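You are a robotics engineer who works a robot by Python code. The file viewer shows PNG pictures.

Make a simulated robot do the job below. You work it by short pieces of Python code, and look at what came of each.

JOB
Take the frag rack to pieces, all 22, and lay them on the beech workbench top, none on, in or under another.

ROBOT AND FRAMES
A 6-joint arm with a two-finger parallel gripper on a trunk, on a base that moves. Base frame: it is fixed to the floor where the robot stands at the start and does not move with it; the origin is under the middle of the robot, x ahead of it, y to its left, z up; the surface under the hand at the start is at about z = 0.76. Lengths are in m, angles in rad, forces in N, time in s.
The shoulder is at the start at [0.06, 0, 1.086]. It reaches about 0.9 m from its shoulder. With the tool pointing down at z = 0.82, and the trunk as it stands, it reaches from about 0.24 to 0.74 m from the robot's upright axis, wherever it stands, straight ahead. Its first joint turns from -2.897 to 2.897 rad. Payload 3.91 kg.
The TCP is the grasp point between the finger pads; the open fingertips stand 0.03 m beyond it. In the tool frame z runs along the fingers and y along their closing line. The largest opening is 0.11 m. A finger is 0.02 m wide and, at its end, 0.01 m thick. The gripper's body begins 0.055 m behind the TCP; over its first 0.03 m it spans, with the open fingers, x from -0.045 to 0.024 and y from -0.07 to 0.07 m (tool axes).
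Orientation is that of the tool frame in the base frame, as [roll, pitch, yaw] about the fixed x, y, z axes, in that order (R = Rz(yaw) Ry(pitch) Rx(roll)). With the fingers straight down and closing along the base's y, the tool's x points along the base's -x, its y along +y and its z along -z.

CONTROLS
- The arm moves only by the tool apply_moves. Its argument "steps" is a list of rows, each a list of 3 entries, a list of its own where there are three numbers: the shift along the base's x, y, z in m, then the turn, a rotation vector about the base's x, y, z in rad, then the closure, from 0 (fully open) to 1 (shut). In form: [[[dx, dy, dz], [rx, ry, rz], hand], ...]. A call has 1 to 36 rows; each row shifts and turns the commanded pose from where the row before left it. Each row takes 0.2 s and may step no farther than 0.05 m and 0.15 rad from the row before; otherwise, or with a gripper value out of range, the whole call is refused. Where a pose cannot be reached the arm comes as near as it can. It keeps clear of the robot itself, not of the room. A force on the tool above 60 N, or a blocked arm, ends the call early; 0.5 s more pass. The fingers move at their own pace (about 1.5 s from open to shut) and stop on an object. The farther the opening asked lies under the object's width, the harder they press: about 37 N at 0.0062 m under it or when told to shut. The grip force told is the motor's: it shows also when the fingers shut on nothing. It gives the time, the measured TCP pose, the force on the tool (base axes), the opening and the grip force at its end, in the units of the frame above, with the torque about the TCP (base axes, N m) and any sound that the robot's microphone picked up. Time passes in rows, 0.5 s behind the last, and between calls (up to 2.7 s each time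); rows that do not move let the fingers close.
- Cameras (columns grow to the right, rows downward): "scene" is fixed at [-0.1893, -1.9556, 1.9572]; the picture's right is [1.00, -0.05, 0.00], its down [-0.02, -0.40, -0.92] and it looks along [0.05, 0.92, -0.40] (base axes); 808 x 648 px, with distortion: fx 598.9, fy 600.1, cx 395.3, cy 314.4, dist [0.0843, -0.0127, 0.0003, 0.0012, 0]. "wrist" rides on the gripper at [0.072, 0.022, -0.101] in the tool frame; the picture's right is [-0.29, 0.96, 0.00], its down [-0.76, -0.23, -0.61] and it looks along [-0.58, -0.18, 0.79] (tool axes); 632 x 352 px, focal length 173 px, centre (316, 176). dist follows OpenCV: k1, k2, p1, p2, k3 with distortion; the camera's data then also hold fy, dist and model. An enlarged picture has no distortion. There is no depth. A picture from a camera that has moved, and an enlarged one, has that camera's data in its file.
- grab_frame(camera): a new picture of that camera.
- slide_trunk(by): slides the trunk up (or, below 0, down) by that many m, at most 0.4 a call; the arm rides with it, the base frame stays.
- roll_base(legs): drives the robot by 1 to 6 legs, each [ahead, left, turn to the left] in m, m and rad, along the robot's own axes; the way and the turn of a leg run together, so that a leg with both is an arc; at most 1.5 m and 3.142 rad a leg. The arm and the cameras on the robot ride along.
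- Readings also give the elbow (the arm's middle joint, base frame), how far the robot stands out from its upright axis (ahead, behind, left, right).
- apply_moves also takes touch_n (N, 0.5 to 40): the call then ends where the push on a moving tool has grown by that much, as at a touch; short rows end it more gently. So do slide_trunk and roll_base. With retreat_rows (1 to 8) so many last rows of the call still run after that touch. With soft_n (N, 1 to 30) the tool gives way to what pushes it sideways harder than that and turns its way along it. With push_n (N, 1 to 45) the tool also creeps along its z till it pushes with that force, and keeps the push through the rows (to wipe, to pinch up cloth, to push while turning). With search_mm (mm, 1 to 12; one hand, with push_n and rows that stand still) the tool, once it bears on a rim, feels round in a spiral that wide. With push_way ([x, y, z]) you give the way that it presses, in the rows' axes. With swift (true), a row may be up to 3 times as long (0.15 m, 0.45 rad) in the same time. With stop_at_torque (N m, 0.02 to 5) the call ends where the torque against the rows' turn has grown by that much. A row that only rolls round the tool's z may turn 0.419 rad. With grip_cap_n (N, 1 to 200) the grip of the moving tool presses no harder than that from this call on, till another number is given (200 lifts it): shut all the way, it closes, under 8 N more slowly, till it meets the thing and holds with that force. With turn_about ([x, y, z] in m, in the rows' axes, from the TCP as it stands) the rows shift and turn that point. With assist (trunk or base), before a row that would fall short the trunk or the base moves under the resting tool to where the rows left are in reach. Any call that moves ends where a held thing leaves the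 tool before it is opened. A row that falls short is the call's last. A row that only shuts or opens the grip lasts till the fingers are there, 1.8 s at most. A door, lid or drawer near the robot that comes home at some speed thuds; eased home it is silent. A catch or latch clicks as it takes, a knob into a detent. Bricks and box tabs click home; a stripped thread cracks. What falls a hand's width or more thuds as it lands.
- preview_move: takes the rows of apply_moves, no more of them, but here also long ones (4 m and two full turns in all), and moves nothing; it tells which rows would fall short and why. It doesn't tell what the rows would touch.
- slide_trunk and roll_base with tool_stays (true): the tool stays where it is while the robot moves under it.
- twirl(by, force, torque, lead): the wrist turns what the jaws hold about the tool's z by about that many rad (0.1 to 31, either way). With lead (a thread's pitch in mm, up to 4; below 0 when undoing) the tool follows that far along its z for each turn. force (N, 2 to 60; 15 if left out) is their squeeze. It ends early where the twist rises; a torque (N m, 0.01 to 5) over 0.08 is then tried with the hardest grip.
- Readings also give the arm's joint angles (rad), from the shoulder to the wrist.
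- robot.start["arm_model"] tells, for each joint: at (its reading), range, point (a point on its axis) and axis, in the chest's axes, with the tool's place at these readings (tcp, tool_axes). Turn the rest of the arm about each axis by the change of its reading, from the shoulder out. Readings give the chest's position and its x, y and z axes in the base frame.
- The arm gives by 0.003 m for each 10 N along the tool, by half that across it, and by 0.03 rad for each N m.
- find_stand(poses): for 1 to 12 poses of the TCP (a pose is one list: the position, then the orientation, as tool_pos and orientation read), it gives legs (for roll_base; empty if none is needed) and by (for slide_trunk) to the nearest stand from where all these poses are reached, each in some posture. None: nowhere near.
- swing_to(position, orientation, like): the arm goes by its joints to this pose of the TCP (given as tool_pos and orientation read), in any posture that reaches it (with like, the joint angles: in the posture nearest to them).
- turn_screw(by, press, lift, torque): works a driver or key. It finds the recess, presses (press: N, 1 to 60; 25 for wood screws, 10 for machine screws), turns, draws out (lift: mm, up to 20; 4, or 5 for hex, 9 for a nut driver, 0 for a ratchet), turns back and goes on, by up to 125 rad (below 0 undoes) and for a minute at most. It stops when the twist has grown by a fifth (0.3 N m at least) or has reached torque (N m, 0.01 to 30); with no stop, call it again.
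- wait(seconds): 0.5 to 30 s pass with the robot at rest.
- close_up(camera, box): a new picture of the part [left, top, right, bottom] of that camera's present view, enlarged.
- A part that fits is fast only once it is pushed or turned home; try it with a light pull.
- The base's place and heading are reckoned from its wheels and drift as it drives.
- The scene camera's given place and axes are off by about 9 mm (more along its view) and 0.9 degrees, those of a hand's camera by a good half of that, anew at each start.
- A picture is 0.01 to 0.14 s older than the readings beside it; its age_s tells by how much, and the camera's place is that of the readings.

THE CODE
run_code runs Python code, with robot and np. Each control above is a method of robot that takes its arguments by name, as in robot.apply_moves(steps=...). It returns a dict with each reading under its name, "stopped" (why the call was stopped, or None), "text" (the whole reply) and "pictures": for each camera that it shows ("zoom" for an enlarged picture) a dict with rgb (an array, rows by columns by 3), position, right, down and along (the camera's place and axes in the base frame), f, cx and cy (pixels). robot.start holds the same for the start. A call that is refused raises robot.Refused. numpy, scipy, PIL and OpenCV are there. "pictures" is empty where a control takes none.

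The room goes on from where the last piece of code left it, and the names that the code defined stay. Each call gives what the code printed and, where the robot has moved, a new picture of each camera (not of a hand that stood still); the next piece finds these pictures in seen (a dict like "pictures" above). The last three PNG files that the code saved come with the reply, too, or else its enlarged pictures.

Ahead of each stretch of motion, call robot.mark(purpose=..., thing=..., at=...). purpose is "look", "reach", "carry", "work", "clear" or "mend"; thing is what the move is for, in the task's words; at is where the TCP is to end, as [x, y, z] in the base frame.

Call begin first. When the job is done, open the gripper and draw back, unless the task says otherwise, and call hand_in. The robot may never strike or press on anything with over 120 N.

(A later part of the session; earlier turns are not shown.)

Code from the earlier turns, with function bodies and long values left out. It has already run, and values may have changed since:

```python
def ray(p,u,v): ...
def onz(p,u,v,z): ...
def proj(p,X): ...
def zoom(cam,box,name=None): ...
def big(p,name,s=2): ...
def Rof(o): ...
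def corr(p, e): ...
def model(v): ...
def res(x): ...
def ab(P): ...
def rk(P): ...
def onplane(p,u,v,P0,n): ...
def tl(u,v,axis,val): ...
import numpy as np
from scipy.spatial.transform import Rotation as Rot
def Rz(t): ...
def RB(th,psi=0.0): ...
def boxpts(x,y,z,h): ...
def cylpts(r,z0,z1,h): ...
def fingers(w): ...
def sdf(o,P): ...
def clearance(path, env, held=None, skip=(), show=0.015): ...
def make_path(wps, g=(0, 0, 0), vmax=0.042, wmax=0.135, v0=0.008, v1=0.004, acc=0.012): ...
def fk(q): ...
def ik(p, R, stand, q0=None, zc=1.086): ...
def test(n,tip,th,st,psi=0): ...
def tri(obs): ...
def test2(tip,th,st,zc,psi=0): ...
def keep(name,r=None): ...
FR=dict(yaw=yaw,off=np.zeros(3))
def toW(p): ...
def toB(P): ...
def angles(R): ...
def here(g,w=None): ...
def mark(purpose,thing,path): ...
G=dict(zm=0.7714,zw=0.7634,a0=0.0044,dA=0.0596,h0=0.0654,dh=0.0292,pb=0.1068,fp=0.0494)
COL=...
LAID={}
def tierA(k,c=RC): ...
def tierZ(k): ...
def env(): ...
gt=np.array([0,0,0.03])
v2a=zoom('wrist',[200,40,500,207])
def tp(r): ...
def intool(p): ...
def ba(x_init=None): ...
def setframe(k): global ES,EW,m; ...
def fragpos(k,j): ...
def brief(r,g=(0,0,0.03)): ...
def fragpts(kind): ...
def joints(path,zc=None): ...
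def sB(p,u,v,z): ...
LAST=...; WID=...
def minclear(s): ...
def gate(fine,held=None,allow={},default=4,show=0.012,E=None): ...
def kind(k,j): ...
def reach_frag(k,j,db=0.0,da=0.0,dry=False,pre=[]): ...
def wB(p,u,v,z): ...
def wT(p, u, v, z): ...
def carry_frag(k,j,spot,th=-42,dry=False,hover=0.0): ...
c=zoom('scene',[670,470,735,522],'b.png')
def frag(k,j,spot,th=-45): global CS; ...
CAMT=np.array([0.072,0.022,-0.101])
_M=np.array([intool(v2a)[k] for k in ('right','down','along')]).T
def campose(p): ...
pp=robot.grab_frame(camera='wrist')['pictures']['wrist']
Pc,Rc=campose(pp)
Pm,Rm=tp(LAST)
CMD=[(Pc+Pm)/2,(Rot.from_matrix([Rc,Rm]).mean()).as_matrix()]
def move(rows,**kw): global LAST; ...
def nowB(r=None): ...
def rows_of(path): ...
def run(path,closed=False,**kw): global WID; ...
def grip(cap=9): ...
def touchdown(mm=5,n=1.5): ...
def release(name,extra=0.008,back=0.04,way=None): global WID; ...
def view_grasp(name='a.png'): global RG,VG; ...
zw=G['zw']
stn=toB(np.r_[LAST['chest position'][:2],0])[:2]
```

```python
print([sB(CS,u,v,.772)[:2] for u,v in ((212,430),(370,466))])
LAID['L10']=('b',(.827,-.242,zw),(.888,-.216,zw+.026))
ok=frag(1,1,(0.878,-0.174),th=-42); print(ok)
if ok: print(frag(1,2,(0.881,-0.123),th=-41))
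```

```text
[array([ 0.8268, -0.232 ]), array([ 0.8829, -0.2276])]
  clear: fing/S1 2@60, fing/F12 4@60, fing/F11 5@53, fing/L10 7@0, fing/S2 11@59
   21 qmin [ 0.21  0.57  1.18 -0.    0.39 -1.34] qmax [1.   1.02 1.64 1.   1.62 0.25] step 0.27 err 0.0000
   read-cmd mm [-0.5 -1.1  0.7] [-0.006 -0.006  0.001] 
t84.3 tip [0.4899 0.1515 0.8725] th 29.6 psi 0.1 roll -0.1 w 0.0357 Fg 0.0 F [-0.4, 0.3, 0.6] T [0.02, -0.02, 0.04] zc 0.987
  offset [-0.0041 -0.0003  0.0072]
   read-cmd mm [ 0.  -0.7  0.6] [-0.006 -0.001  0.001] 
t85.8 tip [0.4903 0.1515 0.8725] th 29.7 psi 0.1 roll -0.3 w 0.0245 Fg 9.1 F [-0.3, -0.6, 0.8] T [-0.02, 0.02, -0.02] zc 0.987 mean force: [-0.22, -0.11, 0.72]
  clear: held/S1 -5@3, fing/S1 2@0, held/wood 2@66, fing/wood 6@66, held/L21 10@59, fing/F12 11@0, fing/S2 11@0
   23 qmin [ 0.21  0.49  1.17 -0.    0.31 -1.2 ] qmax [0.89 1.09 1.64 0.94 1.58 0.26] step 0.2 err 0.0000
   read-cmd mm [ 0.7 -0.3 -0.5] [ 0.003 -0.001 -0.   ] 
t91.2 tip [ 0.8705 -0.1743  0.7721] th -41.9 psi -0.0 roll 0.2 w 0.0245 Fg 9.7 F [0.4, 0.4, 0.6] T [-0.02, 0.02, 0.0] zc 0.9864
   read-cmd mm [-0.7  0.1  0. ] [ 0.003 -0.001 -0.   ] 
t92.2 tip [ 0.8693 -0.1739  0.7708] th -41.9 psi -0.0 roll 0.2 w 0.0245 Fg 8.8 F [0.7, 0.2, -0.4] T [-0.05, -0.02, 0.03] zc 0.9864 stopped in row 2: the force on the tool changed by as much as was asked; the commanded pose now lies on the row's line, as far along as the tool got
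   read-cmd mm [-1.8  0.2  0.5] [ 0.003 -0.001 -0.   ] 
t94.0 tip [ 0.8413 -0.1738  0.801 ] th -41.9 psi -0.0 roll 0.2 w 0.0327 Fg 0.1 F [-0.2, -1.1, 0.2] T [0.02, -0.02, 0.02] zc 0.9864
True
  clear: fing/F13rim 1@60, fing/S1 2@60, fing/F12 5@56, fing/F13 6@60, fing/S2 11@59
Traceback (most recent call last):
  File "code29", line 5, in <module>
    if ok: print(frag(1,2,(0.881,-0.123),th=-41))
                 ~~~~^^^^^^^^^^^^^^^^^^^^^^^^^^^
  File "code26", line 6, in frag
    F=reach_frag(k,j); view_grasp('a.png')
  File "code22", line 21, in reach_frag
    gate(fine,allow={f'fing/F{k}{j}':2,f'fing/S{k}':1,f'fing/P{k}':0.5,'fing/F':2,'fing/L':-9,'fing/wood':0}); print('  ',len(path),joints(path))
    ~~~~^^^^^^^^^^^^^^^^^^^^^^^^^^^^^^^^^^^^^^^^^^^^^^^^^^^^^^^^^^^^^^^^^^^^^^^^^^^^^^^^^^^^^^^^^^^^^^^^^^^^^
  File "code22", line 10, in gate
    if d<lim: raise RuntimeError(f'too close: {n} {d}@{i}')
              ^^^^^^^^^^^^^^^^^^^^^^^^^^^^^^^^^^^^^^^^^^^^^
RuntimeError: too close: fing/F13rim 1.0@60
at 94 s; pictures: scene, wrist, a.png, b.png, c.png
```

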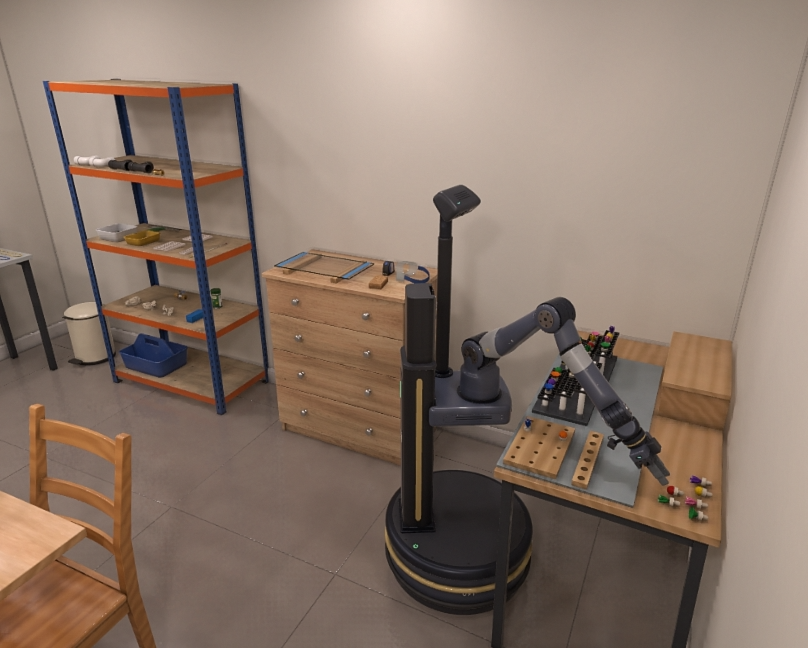

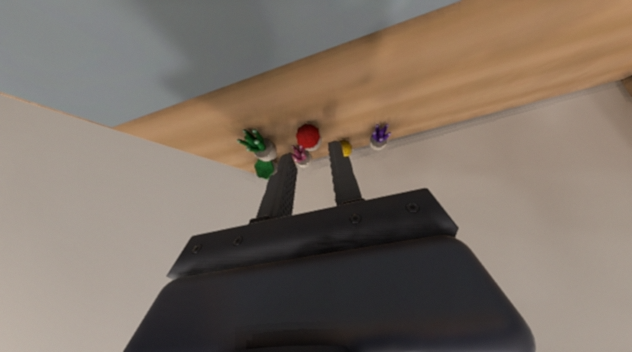

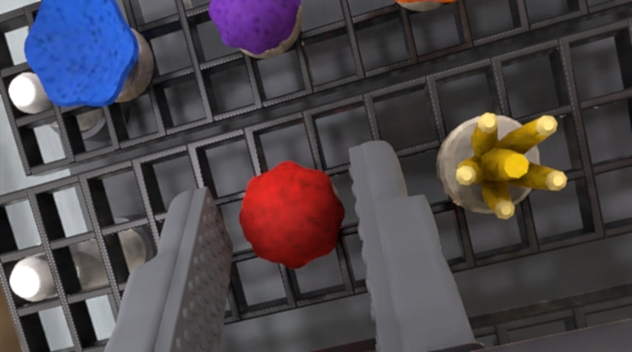

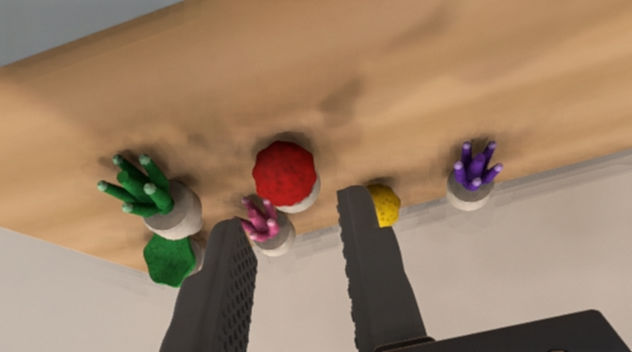

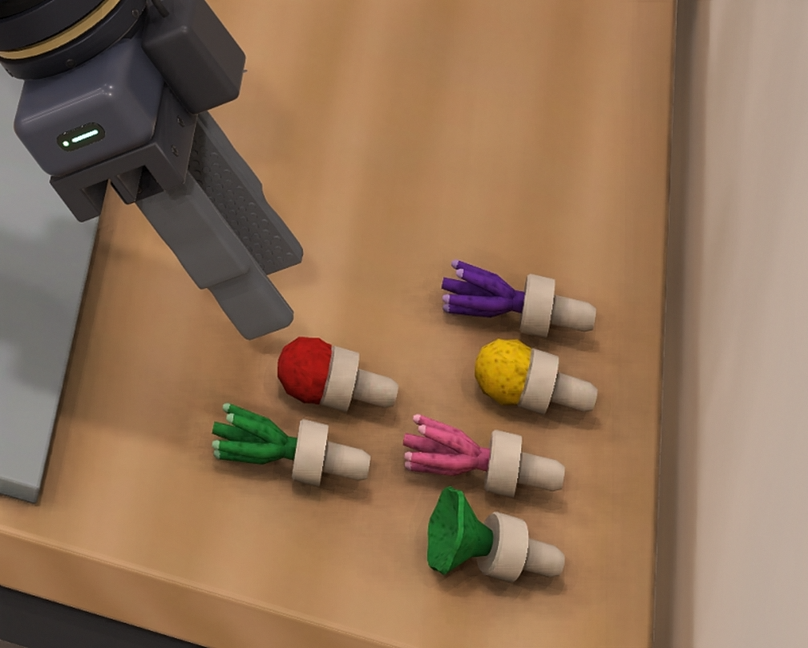

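```python
def reach_frag(k,j,db=0.0,da=0.0,dry=False,pre=[],w=None):
    F=fragpos(k,j)+[da,db,0]; kd=kind(k,j); outer=j in (0,3)
    if w is None: w=0.042 if kd=='plate' else (0.034 if outer else 0.036)
    hz=0.0095 if (kd=='plate' and outer) else (0.008 if kd=='plate' else 0.007)
    tip=F+[-.004,0,hz]; up=np.array([.5,0,.866]); h=here(gt)
    top=tip+up*(0.062+ (0.015 if k==1 else 0.04 if k==0 else 0))
    wps=[h]+pre+[(0.68,(h[1]*.35+F[1]*.65),0.945,8,0,w,.10),(*top,30,0,w,.05),(*tip,30,0,w)]
    path,fine=make_path(wps,g=gt,v1=0.003)
    gate(fine,allow={'fing/F':2,f'fing/S{k}':1,f'fing/P{k}':0.5,'fing/L':2,'fing/wood':0}); print('  ',len(path),joints(path))
    if dry: return
    mark('reach',COL[k][j]+' frag',path); run(path)
    return F
def frag(k,j,spot,th=-45,**kw):
    F=reach_frag(k,j,**kw); view_grasp('a.png')
    p,R=nowB(); err=(p+R@gt)-F; print('  offset',err)
    if LAST['stopped'] or abs(err[1])>0.004 or np.linalg.norm(LAST['ft_force'])>3: return False
    w=grip(); lo,hi=(0.028,0.036) if kind(k,j)=='plate' else (0.020,0.028)
    if not lo<w<hi: return False
    box=carry_frag(k,j,spot,th=th,hover=0.002)
    if LAST['stopped'] or abs(LAST['grip_width']-w)>0.003: return False
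    touchdown(6)
    release(COL[k][j]+' frag'); LAID[f'L{k}{j}']=box
    zoom('wrist',[200,70,440,204],'b.png'); global CS; CS=zoom('scene',[630,440,740,528],'c.png'); return True
print(frag(1,2,(0.881,-0.123),th=-41,w=0.0325,db=-0.0005))
```

```text
clear: fing/S1 2@60, fing/F12 3@56, fing/F13rim 3@60, fing/F13 8@60, fing/S2 11@59
   21 qmin [ 0.11  0.6   1.25 -0.    0.31 -1.26] qmax [0.91 0.98 1.58 0.99 1.62 0.34] step 0.28 err 0.0000
   read-cmd mm [-0.2  0.9  0.5] [-0.004 -0.006  0.   ] 
t98.9 tip [0.4902 0.2029 0.8723] th 29.6 psi 0.0 roll -0.0 w 0.0327 Fg 0.1 F [-0.5, -0.1, -0.8] T [0.01, -0.03, 0.02] zc 0.9866
  offset [-0.004   0.0002  0.0071]
   read-cmd mm [ 1.7  2.3 -0.1] [-0.004 -0.002  0.002] 
t100.1 tip [0.492  0.2044 0.8718] th 29.7 psi 0.1 roll -0.1 w 0.0229 Fg 8.1 F [-0.3, -0.2, 1.3] T [0.01, 0.05, -0.03] zc 0.9866 mean force: [0.09, -0.18, 0.02]
  clear: held/S1 -5@3, fing/S1 2@0, held/wood 2@66, fing/wood 6@66, fing/F13rim 7@0, fing/S2 11@0, held/L23 11@64, fing/F13 11@0, fing/L11 12@66
   23 qmin [ 0.11  0.52  1.22  0.    0.25 -1.05] qmax [0.8  1.06 1.58 0.85 1.59 0.35] step 0.19 err 0.0000
   read-cmd mm [ 0.4 -0.8 -0.4] [0.003 0.007 0.002] 
t105.5 tip [ 0.8732 -0.1238  0.7721] th -40.6 psi 0.1 roll -0.1 w 0.0229 Fg 7.4 F [0.4, 0.1, 0.0] T [-0.01, 0.0, 0.01] zc 0.9867
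   read-cmd mm [0.7 0.5 0. ] [0.002 0.005 0.001] 
t106.5 tip [ 0.8736 -0.1227  0.7713] th -40.6 psi 0.1 roll -0.1 w 0.0229 Fg 7.7 F [0.2, 0.5, 0.0] T [-0.03, 0.0, 0.02] zc 0.9867 stopped in row 3: the force on the tool changed by as much as was asked; the commanded pose now lies on the row's line, as far along as the tool got
   read-cmd mm [-0.   0.1 -0.6] [ 0.002 -0.005  0.005] 
t108.4 tip [ 0.8471 -0.1227  0.8012] th -41.0 psi 0.3 roll 0.2 w 0.031 Fg 0.1 F [-0.8, 0.2, -0.6] T [-0.01, 0.01, -0.03] zc 0.9867
True
at 108 s; pictures: scene, wrist, a.png, b.png, c.png
```

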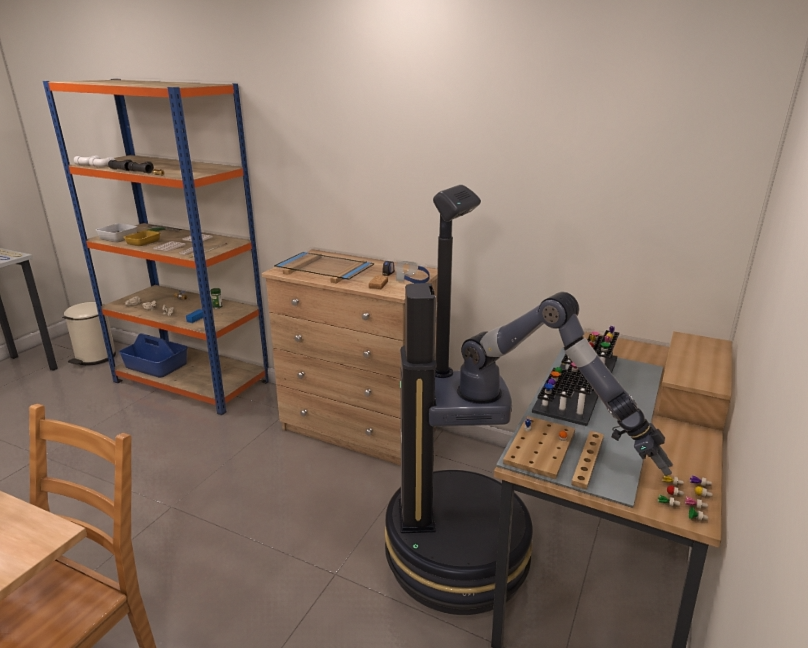

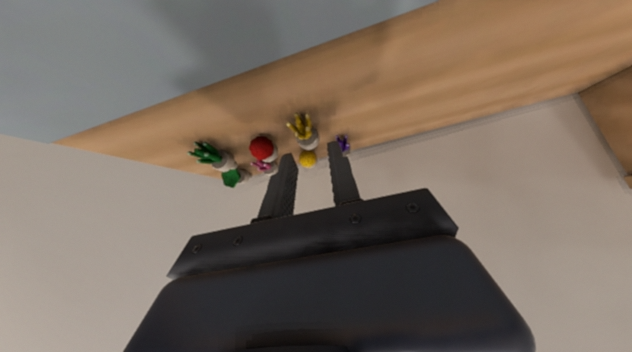

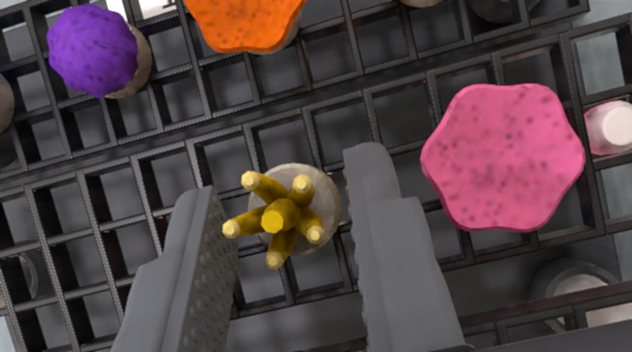

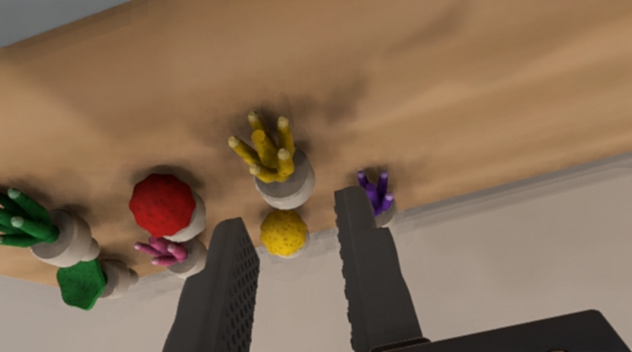

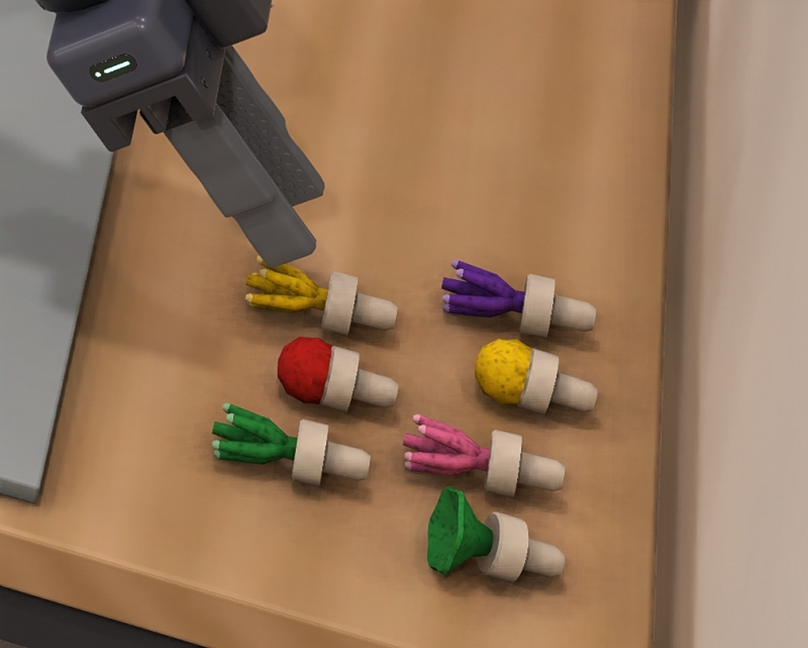

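```python
LAID['L12']=('b',(.831,-.137,zw),(.892,-.11,zw+.026))
print(frag(1,3,(0.879,-0.072),th=-39))
```

```text
clear: fing/P1lpeg 2@60, fing/F13rim 3@53, fing/S1 4@60, fing/F13 8@53, fing/L12 9@0
   21 qmin [ 0.01  0.64  1.22 -0.01  0.25 -1.09] qmax [0.81 0.95 1.5  0.88 1.64 0.43] step 0.27 err 0.0000
   read-cmd mm [ 0.9 -0.2 -0.7] [-0.004 -0.001 -0.001] 
t113.9 tip [0.4912 0.2519 0.8737] th 29.9 psi -0.1 roll -0.2 w 0.0424 Fg 0.1 F [-0.3, 0.1, 0.4] T [0.0, 0.0, 0.01] zc 0.9867
  offset [-0.0037 -0.0001  0.0093]
   read-cmd mm [ 1.5  0.  -0.2] [-0.002  0.002 -0.003] 
t115.2 tip [0.492  0.2522 0.874 ] th 30.0 psi -0.2 roll -0.2 w 0.0318 Fg 5.8 F [0.0, -0.4, 1.8] T [0.0, 0.01, 0.06] zc 0.9867 mean force: [-0.2, 0.05, 0.65]
  clear: held/S1 -5@3, held/wood 2@66, fing/P1lpeg 2@0, held/L23 3@66, fing/S1 4@0, fing/wood 7@66, fing/L12 7@66, fing/S2 11@0
   23 qmin [ 0.01  0.56  1.25 -0.01  0.21 -0.74] qmax [0.71 1.02 1.5  0.61 1.6  0.45] step 0.18 err 0.0000
   read-cmd mm [ 0.2 -0.5  0.4] [-0.001  0.001  0.001] 
t120.5 tip [ 0.869  -0.0725  0.774 ] th -39.0 psi 0.1 roll -0.1 w 0.0318 Fg 6.2 F [-0.6, -0.4, -0.1] T [0.01, 0.0, 0.02] zc 0.985
   read-cmd mm [ 0.3 -0.4  0. ] [-0.001  0.001  0.001] 
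t121.6 tip [ 0.8693 -0.0725  0.7698] th -39.0 psi 0.1 roll -0.1 w 0.0318 Fg 5.8 F [-0.5, -1.2, -0.4] T [-0.02, 0.02, 0.03] zc 0.985 stopped in row 3: the force on the tool changed by as much as was asked; the commanded pose now lies on the row's line, as far along as the tool got
   read-cmd mm [-0.7 -0.5  1.1] [-0.001  0.001  0.001] 
t123.5 tip [ 0.8432 -0.0728  0.802 ] th -39.0 psi 0.1 roll -0.1 w 0.0397 Fg 0.0 F [0.2, 0.3, -0.3] T [-0.01, 0.0, -0.02] zc 0.985
True
at 123 s; pictures: scene, wrist, a.png, b.png, c.png
```

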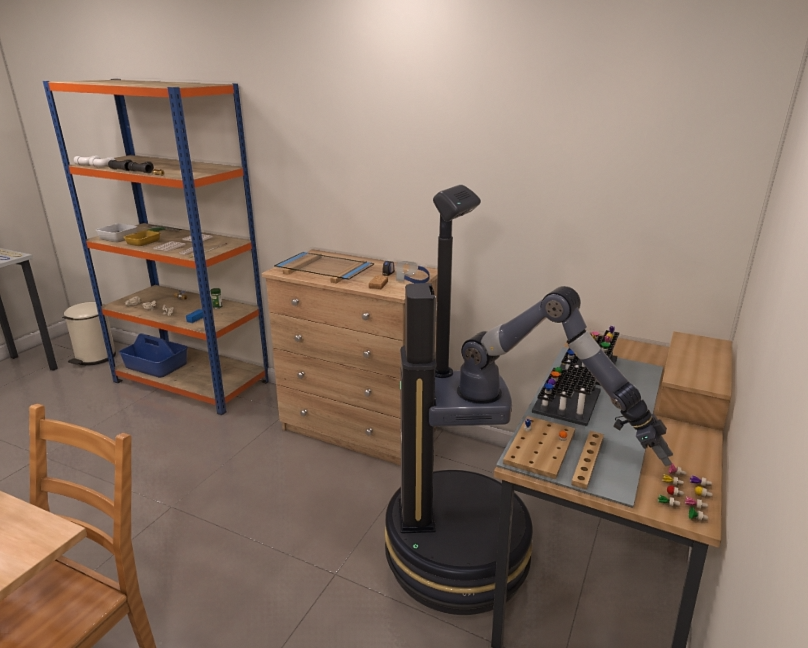

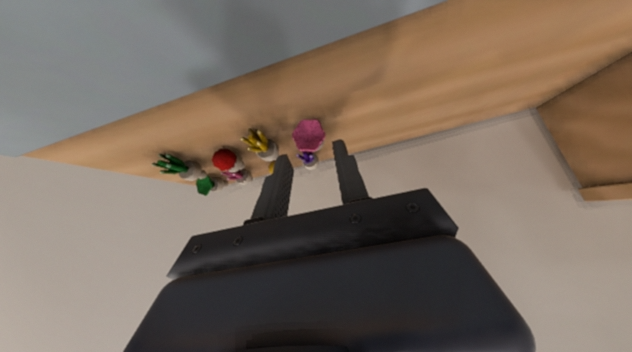

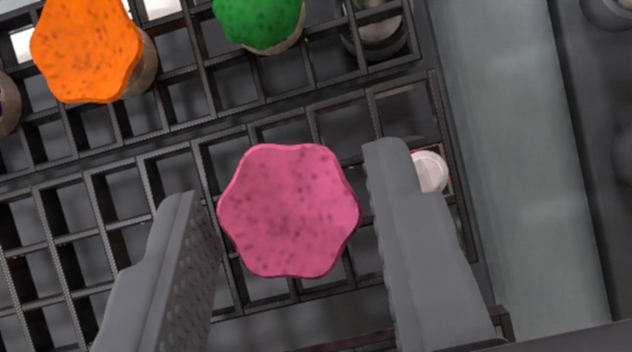

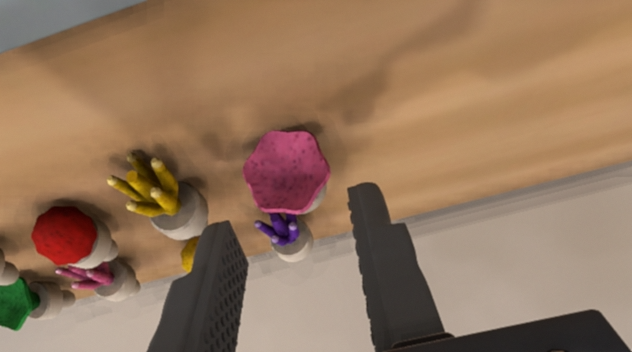

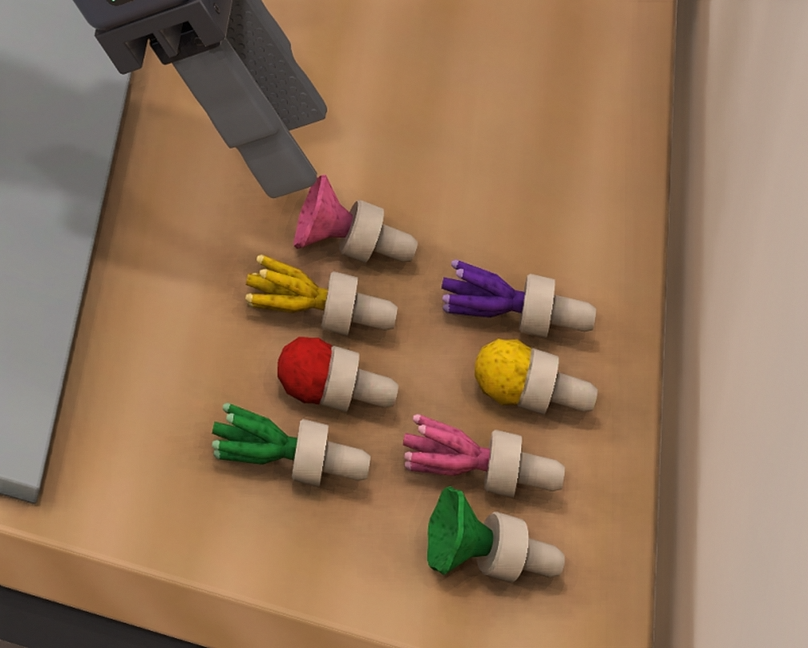

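```python
_env=env
def env():
    E=_env()
    for j in (1,3):
        n=f'F0{j}'
        if n in E: _,c,r,z0,z1=E[n]; E[n]=('c',c,r,z0,z0+.023); E[n+'top']=('c',c,.010,z0,z1)
    return E
LAID['L13']=('b',(.845,-.09,zw),(.893,-.055,zw+.034))
print(frag(0,0,(0.814,-0.259),th=-40))
```

```text
clear: fing/P0rpeg 1@57, fing/F00rim 3@50, fing/S0 4@57, fing/F01 6@57, fing/L13 7@0, fing/F01top 7@57, fing/F00 8@50, fing/L12 12@0
   20 qmin [ 0.3   0.44  1.26  0.    0.21 -0.77] qmax [0.71 0.92 1.9  0.63 1.55 0.16] step 0.21 err 0.0000
   read-cmd mm [-0.8 -0.6  2.9] [-0.001 -0.003  0.002] 
t128.4 tip [0.4297 0.1023 0.848 ] th 29.8 psi 0.1 roll 0.0 w 0.0411 Fg 0.1 F [-0.5, -0.2, 0.3] T [0.04, 0.02, -0.02] zc 0.987
  offset [-0.0042 -0.0002  0.0102]
   read-cmd mm [-0.  -0.5  1.9] [-0.003 -0.002  0.002] 
t129.5 tip [0.4303 0.1023 0.8477] th 29.8 psi 0.2 roll -0.1 w 0.0319 Fg 8.2 F [-0.3, 0.2, 0.1] T [-0.02, 0.02, 0.02] zc 0.987 mean force: [0.3, 0.04, -0.02]
  clear: held/S0 -5@3, held/wood 2@72, fing/P0rpeg 3@0, fing/S0 6@0, fing/wood 8@72, held/mat 9@69, held/L10 11@65, fing/F01 11@0, fing/F01top 12@0
   25 qmin [ 0.3   0.32  1.25 -0.02  0.42 -1.41] qmax [1.09 1.04 1.9  1.   1.54 0.18] step 0.21 err 0.0000
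   read-cmd mm [-0.2  0.2 -0.1] [0.003 0.006 0.002] 
t135.4 tip [ 0.8023 -0.2588  0.7737] th -39.6 psi 0.1 roll -0.0 w 0.0319 Fg 8.3 F [1.0, 0.0, -0.2] T [-0.02, 0.01, -0.02] zc 0.9865
   read-cmd mm [-1.2  1.2  0. ] [0.002 0.005 0.001] 
t136.4 tip [ 0.8012 -0.2577  0.7722] th -39.6 psi 0.1 roll -0.0 w 0.0319 Fg 8.7 F [0.2, 0.1, -0.6] T [-0.03, -0.01, -0.01] zc 0.9865 stopped in row 3: the force on the tool changed by as much as was asked; the commanded pose now lies on the row's line, as far along as the tool got
   read-cmd mm [-1.5 -0.4 -0.6] [ 0.002 -0.004  0.003] 
t138.3 tip [ 0.7752 -0.2589  0.8024] th -40.0 psi 0.2 roll 0.2 w 0.0398 Fg 0.0 F [0.1, -0.6, -0.1] T [0.01, -0.02, 0.0] zc 0.9865
True
at 138 s; pictures: scene, wrist, a.png, b.png, c.png
```

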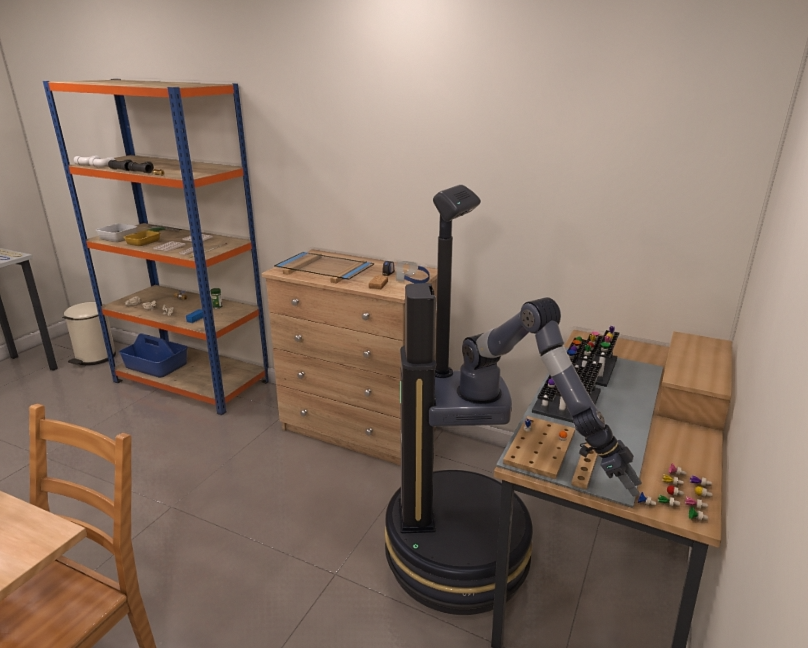

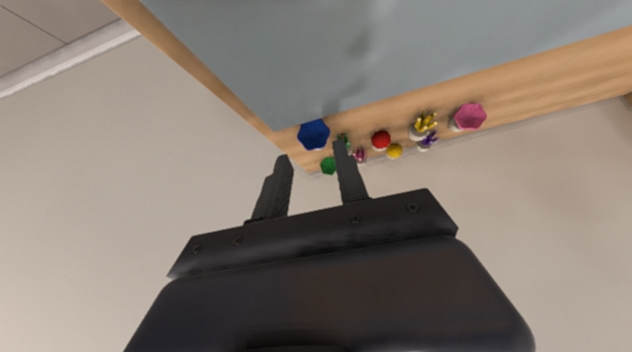

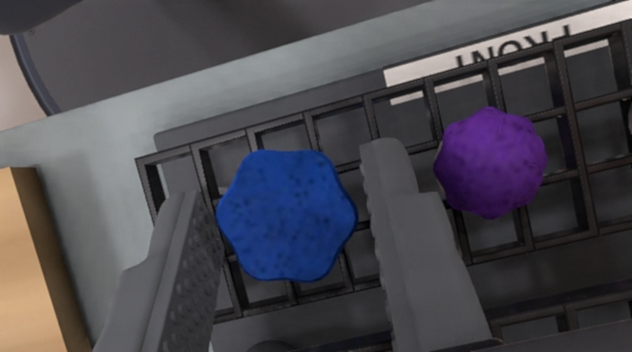

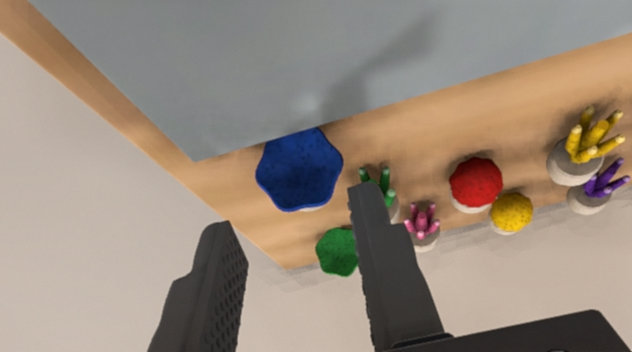

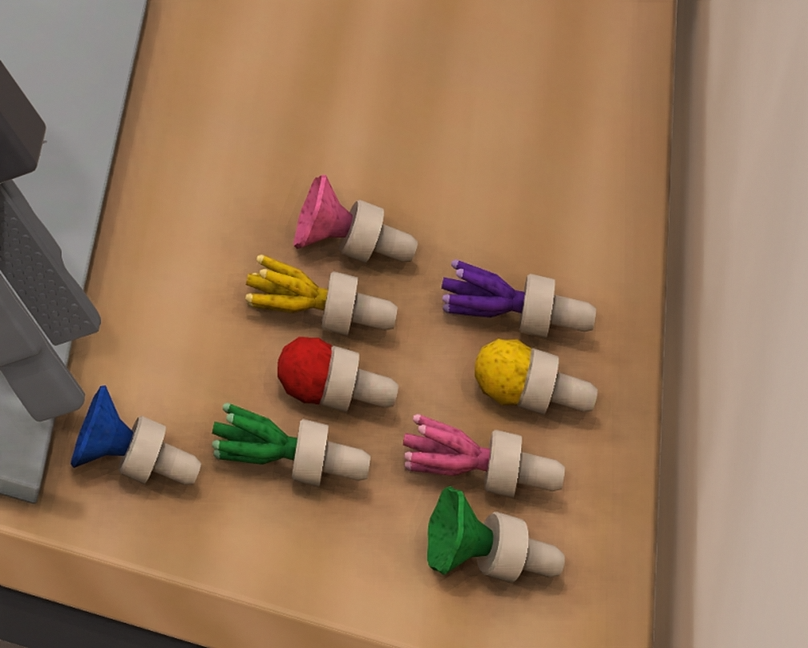

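```python
print([sB(CS,u,v,.773)[:2] for u,v in ((85,428),(200,470))])
LAID['L00']=('b',(.781,-.275,zw),(.828,-.24,zw+.034))
print(frag(0,1,(0.818,-0.202),th=-40,w=0.0325,db=-0.0005))
```

```text
[array([ 0.7826, -0.2536]), array([ 0.825 , -0.2597])]
  clear: fing/S0 2@63, fing/F01 3@63, fing/F02rim 3@63, fing/F01top 6@61, fing/F02 8@63, fing/L00 10@0, fing/S1 11@62
   22 qmin [ 0.17  0.48  1.28 -0.    0.44 -1.43] qmax [1.11 0.94 1.85 1.   1.55 0.26] step 0.28 err 0.0000
   read-cmd mm [ 0.4  0.7 -1.1] [-0.001 -0.003 -0.   ] 
t143.4 tip [0.431  0.1529 0.8415] th 29.9 psi -0.0 roll 0.0 w 0.0335 Fg 0.0 F [0.1, 1.1, 0.6] T [0.0, 0.02, 0.0] zc 0.9858
  offset [-0.0039  0.0002  0.0067]
   read-cmd mm [ 0.5  0.5 -0.7] [-0.002  0.002 -0.003] 
t144.4 tip [0.431  0.1529 0.8416] th 30.0 psi -0.2 roll -0.1 w 0.0245 Fg 8.4 F [-0.4, -0.6, 1.4] T [-0.02, -0.02, 0.02] zc 0.9858 mean force: [-0.24, 0.0, 0.27]
  clear: held/S0 -5@3, fing/S0 2@0, held/wood 2@72, fing/wood 6@72, fing/F02rim 6@0, held/L10 8@72, fing/L10 9@72, fing/S1 10@0, fing/L00 11@68, fing/F02 11@0
   25 qmin [ 0.16  0.35  1.31 -0.    0.33 -1.44] qmax [0.98 1.   1.86 1.09 1.53 0.29] step 0.25 err 0.0000
   read-cmd mm [-0.8  0.1  1.3] [-0.002 -0.001  0.004] 
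t150.2 tip [ 0.8097 -0.2019  0.7739] th -40.1 psi 0.2 roll -0.1 w 0.0245 Fg 8.0 F [-0.1, 0.2, -0.5] T [0.01, 0.02, 0.0] zc 0.9865
   read-cmd mm [-0.4 -0.1  0. ] [-0.001  0.001  0.002] 
t151.3 tip [ 0.8099 -0.2021  0.7711] th -40.0 psi 0.2 roll -0.1 w 0.0245 Fg 8.6 F [-0.8, -0.5, -0.7] T [-0.03, 0.0, 0.0] zc 0.9865 stopped in row 3: the force on the tool changed by as much as was asked; the commanded pose now lies on the row's line, as far along as the tool got
   read-cmd mm [-0.2 -0.4 -0. ] [0.    0.003 0.   ] 
t153.2 tip [ 0.7843 -0.2025  0.8017] th -39.9 psi 0.1 roll -0.1 w 0.0328 Fg 0.0 F [0.5, 0.1, -0.2] T [0.02, 0.02, 0.0] zc 0.9865
True
at 153 s; pictures: scene, wrist, a.png, b.png, c.png
```

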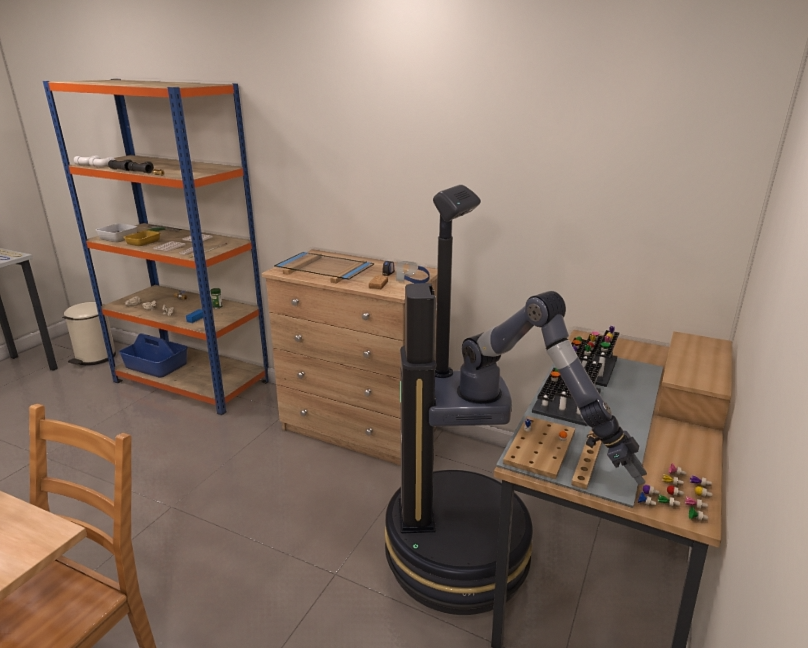

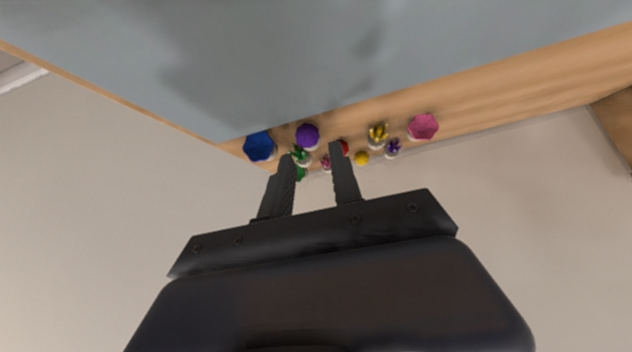

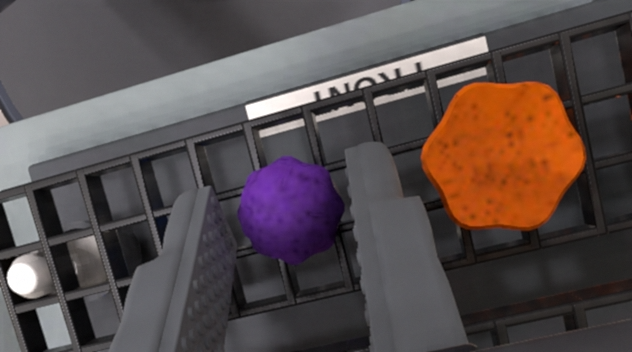

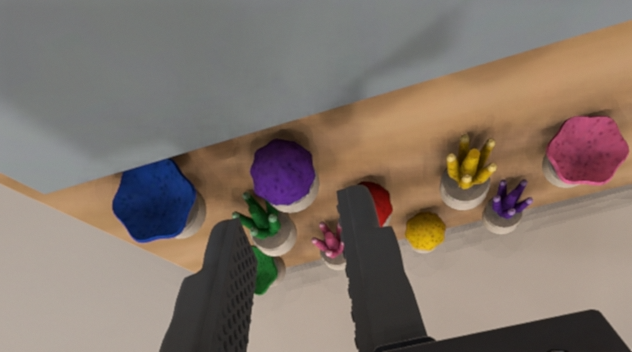

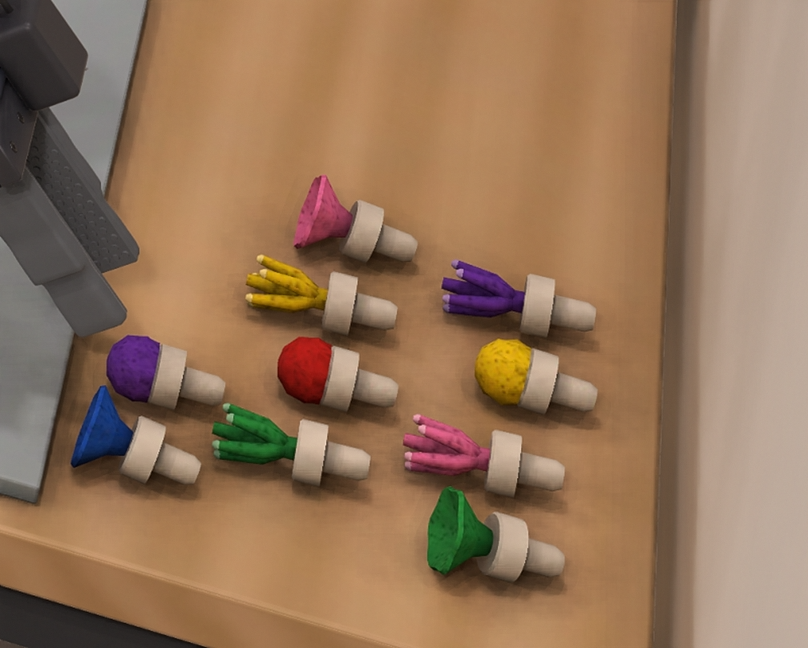

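```python
print(frag(0,2,(0.817,-0.094),th=-37))
```

```text
clear: fing/S0 3@63, fing/F02rim 3@61, fing/F03 6@63, fing/F03top 6@63, fing/F02 8@61, fing/S1 11@63
   22 qmin [ 0.04  0.51  1.29  0.    0.35 -1.45] qmax [1.   0.9  1.79 1.09 1.55 0.36] step 0.34 err 0.0000
   read-cmd mm [ 0.2 -1.   0.3] [-0.002 -0.005 -0.002] 
t158.3 tip [0.4308 0.2015 0.8438] th 29.7 psi -0.1 roll 0.0 w 0.0427 Fg 0.0 F [-0.6, 0.6, 0.0] T [0.0, -0.01, 0.03] zc 0.986
  offset [-0.0039 -0.0002  0.008 ]
   read-cmd mm [ 0.5 -0.6  0.2] [-0.003  0.001 -0.005] 
t159.5 tip [0.431  0.2017 0.8439] th 29.9 psi -0.3 roll -0.2 w 0.0317 Fg 9.6 F [-0.2, 0.4, 0.6] T [0.01, 0.02, -0.02] zc 0.986 mean force: [0.08, -0.19, 0.14]
  clear: held/S0 -5@3, held/wood 1@69, fing/S0 3@0, fing/wood 7@69, held/L13 9@69, held/L12 10@61, fing/F03top 11@0, fing/S1 11@0, fing/F03 11@4, held/mat 12@66
   24 qmin [ 0.05  0.4   1.31  0.    0.19 -1.13] qmax [0.77 0.93 1.79 0.93 1.53 0.39] step 0.26 err 0.0000
   read-cmd mm [ 0.6 -0.7 -1.2] [-0.     0.001  0.002] 
t165.3 tip [ 0.8085 -0.0947  0.772 ] th -37.0 psi 0.1 roll -0.0 w 0.0317 Fg 9.0 F [0.2, 0.5, -0.7] T [-0.01, 0.0, -0.02] zc 0.9854
   read-cmd mm [-0.5  0.8  0. ] [-0.     0.001  0.001] 
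t166.3 tip [ 0.8076 -0.0934  0.7706] th -37.0 psi 0.1 roll -0.0 w 0.0317 Fg 9.3 F [0.2, 0.1, -0.4] T [-0.02, 0.02, 0.03] zc 0.9854 stopped in row 3: the force on the tool changed by as much as was asked; the commanded pose now lies on the row's line, as far along as the tool got
   read-cmd mm [-0.5  0.4 -1.5] [-0.     0.001  0.001] 
t168.2 tip [ 0.7834 -0.0936  0.8011] th -37.0 psi 0.1 roll -0.0 w 0.0399 Fg 0.1 F [-0.5, -0.2, -0.6] T [-0.03, -0.04, 0.01] zc 0.9854
True
at 168 s; pictures: scene, wrist, a.png, b.png, c.png
```

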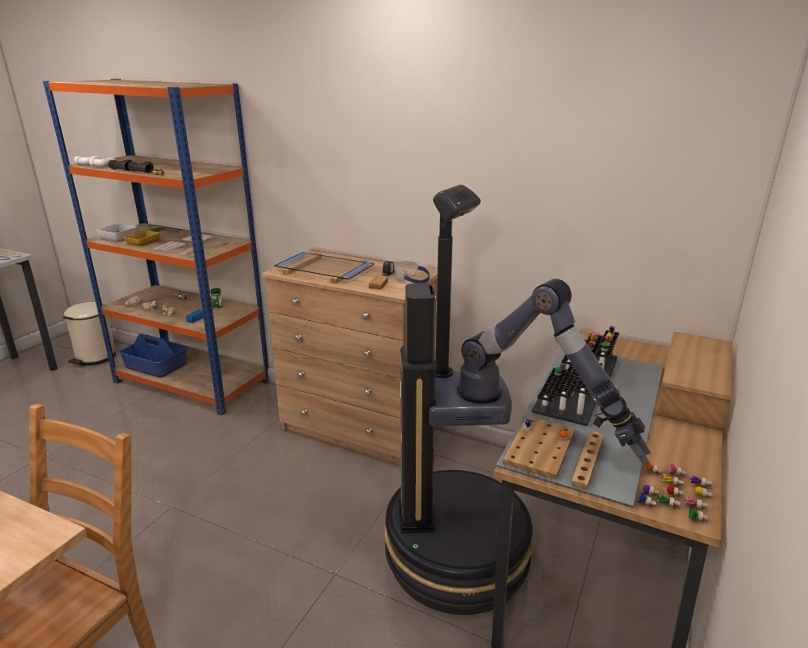

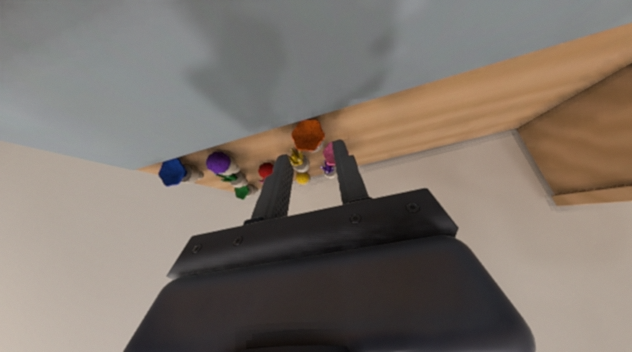

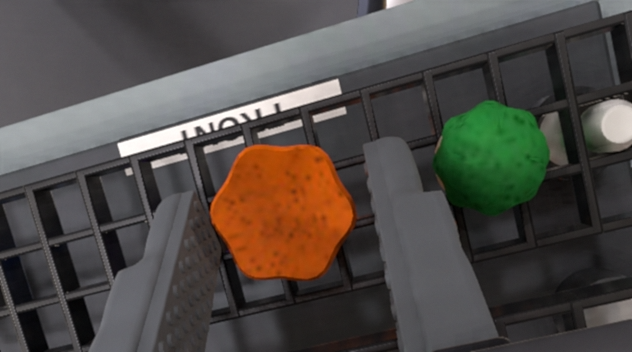

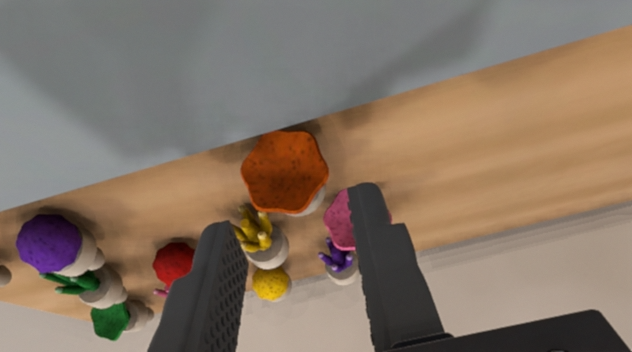

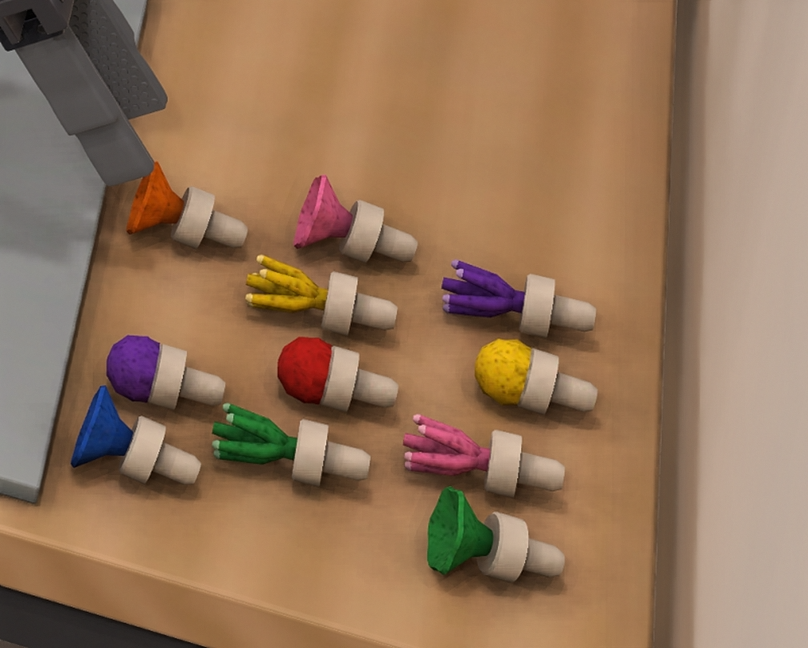

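```python
print(frag(0,3,(0.818,-0.152),th=-38))
```

```text
clear: fing/P0lpeg 1@60, fing/S0 2@60, fing/F03 4@60, fing/F03top 7@58, fing/L02 8@0, fing/S1 11@59, fing/P0l 12@60
   21 qmin [-0.07  0.56  1.25 -0.01  0.2  -1.11] qmax [0.78 0.82 1.7  0.91 1.56 0.45] step 0.34 err 0.0000
   read-cmd mm [ 1.3 -0.   1.1] [-0.    -0.002  0.001] 
t173.3 tip [0.4318 0.2522 0.8437] th 29.9 psi 0.0 roll 0.0 w 0.0352 Fg 0.0 F [0.6, 0.0, -1.5] T [-0.02, -0.03, -0.01] zc 0.9863
  offset [-0.0037 -0.      0.0073]
   read-cmd mm [-0.4 -0.1  1.1] [-0.002  0.002  0.006] 
t174.5 tip [0.4304 0.2519 0.844 ] th 30.0 psi 0.3 roll -0.2 w 0.0248 Fg 6.4 F [0.1, 0.3, -0.2] T [-0.03, 0.0, -0.04] zc 0.9863 mean force: [-0.1, 0.15, 0.0]
  clear: held/S0 -5@3, held/wood 2@75, fing/S0 3@0, fing/P0lpeg 4@0, fing/wood 7@75, held/L12 9@67, held/L11 10@75, fing/L01 10@75, fing/S1 11@0
   26 qmin [-0.06  0.45  1.31  0.    0.27 -1.29] qmax [0.89 0.96 1.71 1.01 1.53 0.49] step 0.23 err 0.0000
   read-cmd mm [-0.4  0.8 -0.7] [ 0.003  0.001 -0.002] 
t180.6 tip [ 0.8091 -0.1512  0.7722] th -37.9 psi -0.1 roll 0.1 w 0.0248 Fg 6.8 F [-0.8, 0.6, -0.1] T [0.02, 0.01, 0.01] zc 0.9865
   read-cmd mm [-0.  -0.1  0. ] [ 0.002  0.001 -0.001] 
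t181.6 tip [ 0.8093 -0.1519  0.7722] th -37.9 psi -0.1 roll 0.1 w 0.0248 Fg 6.3 F [0.2, 0.1, 0.9] T [-0.02, -0.02, 0.0] zc 0.9865 stopped in row 2: the force on the tool changed by as much as was asked; the commanded pose now lies on the row's line, as far along as the tool got
   read-cmd mm [0.  0.8 0.5] [ 0.004  0.003 -0.002] 
t183.4 tip [ 0.7847 -0.151   0.8042] th -37.7 psi -0.1 roll 0.1 w 0.0328 Fg 0.0 F [-0.7, -0.2, -0.1] T [0.01, -0.03, 0.01] zc 0.9865
True
at 183 s; pictures: scene, wrist, a.png, b.png, c.png
```

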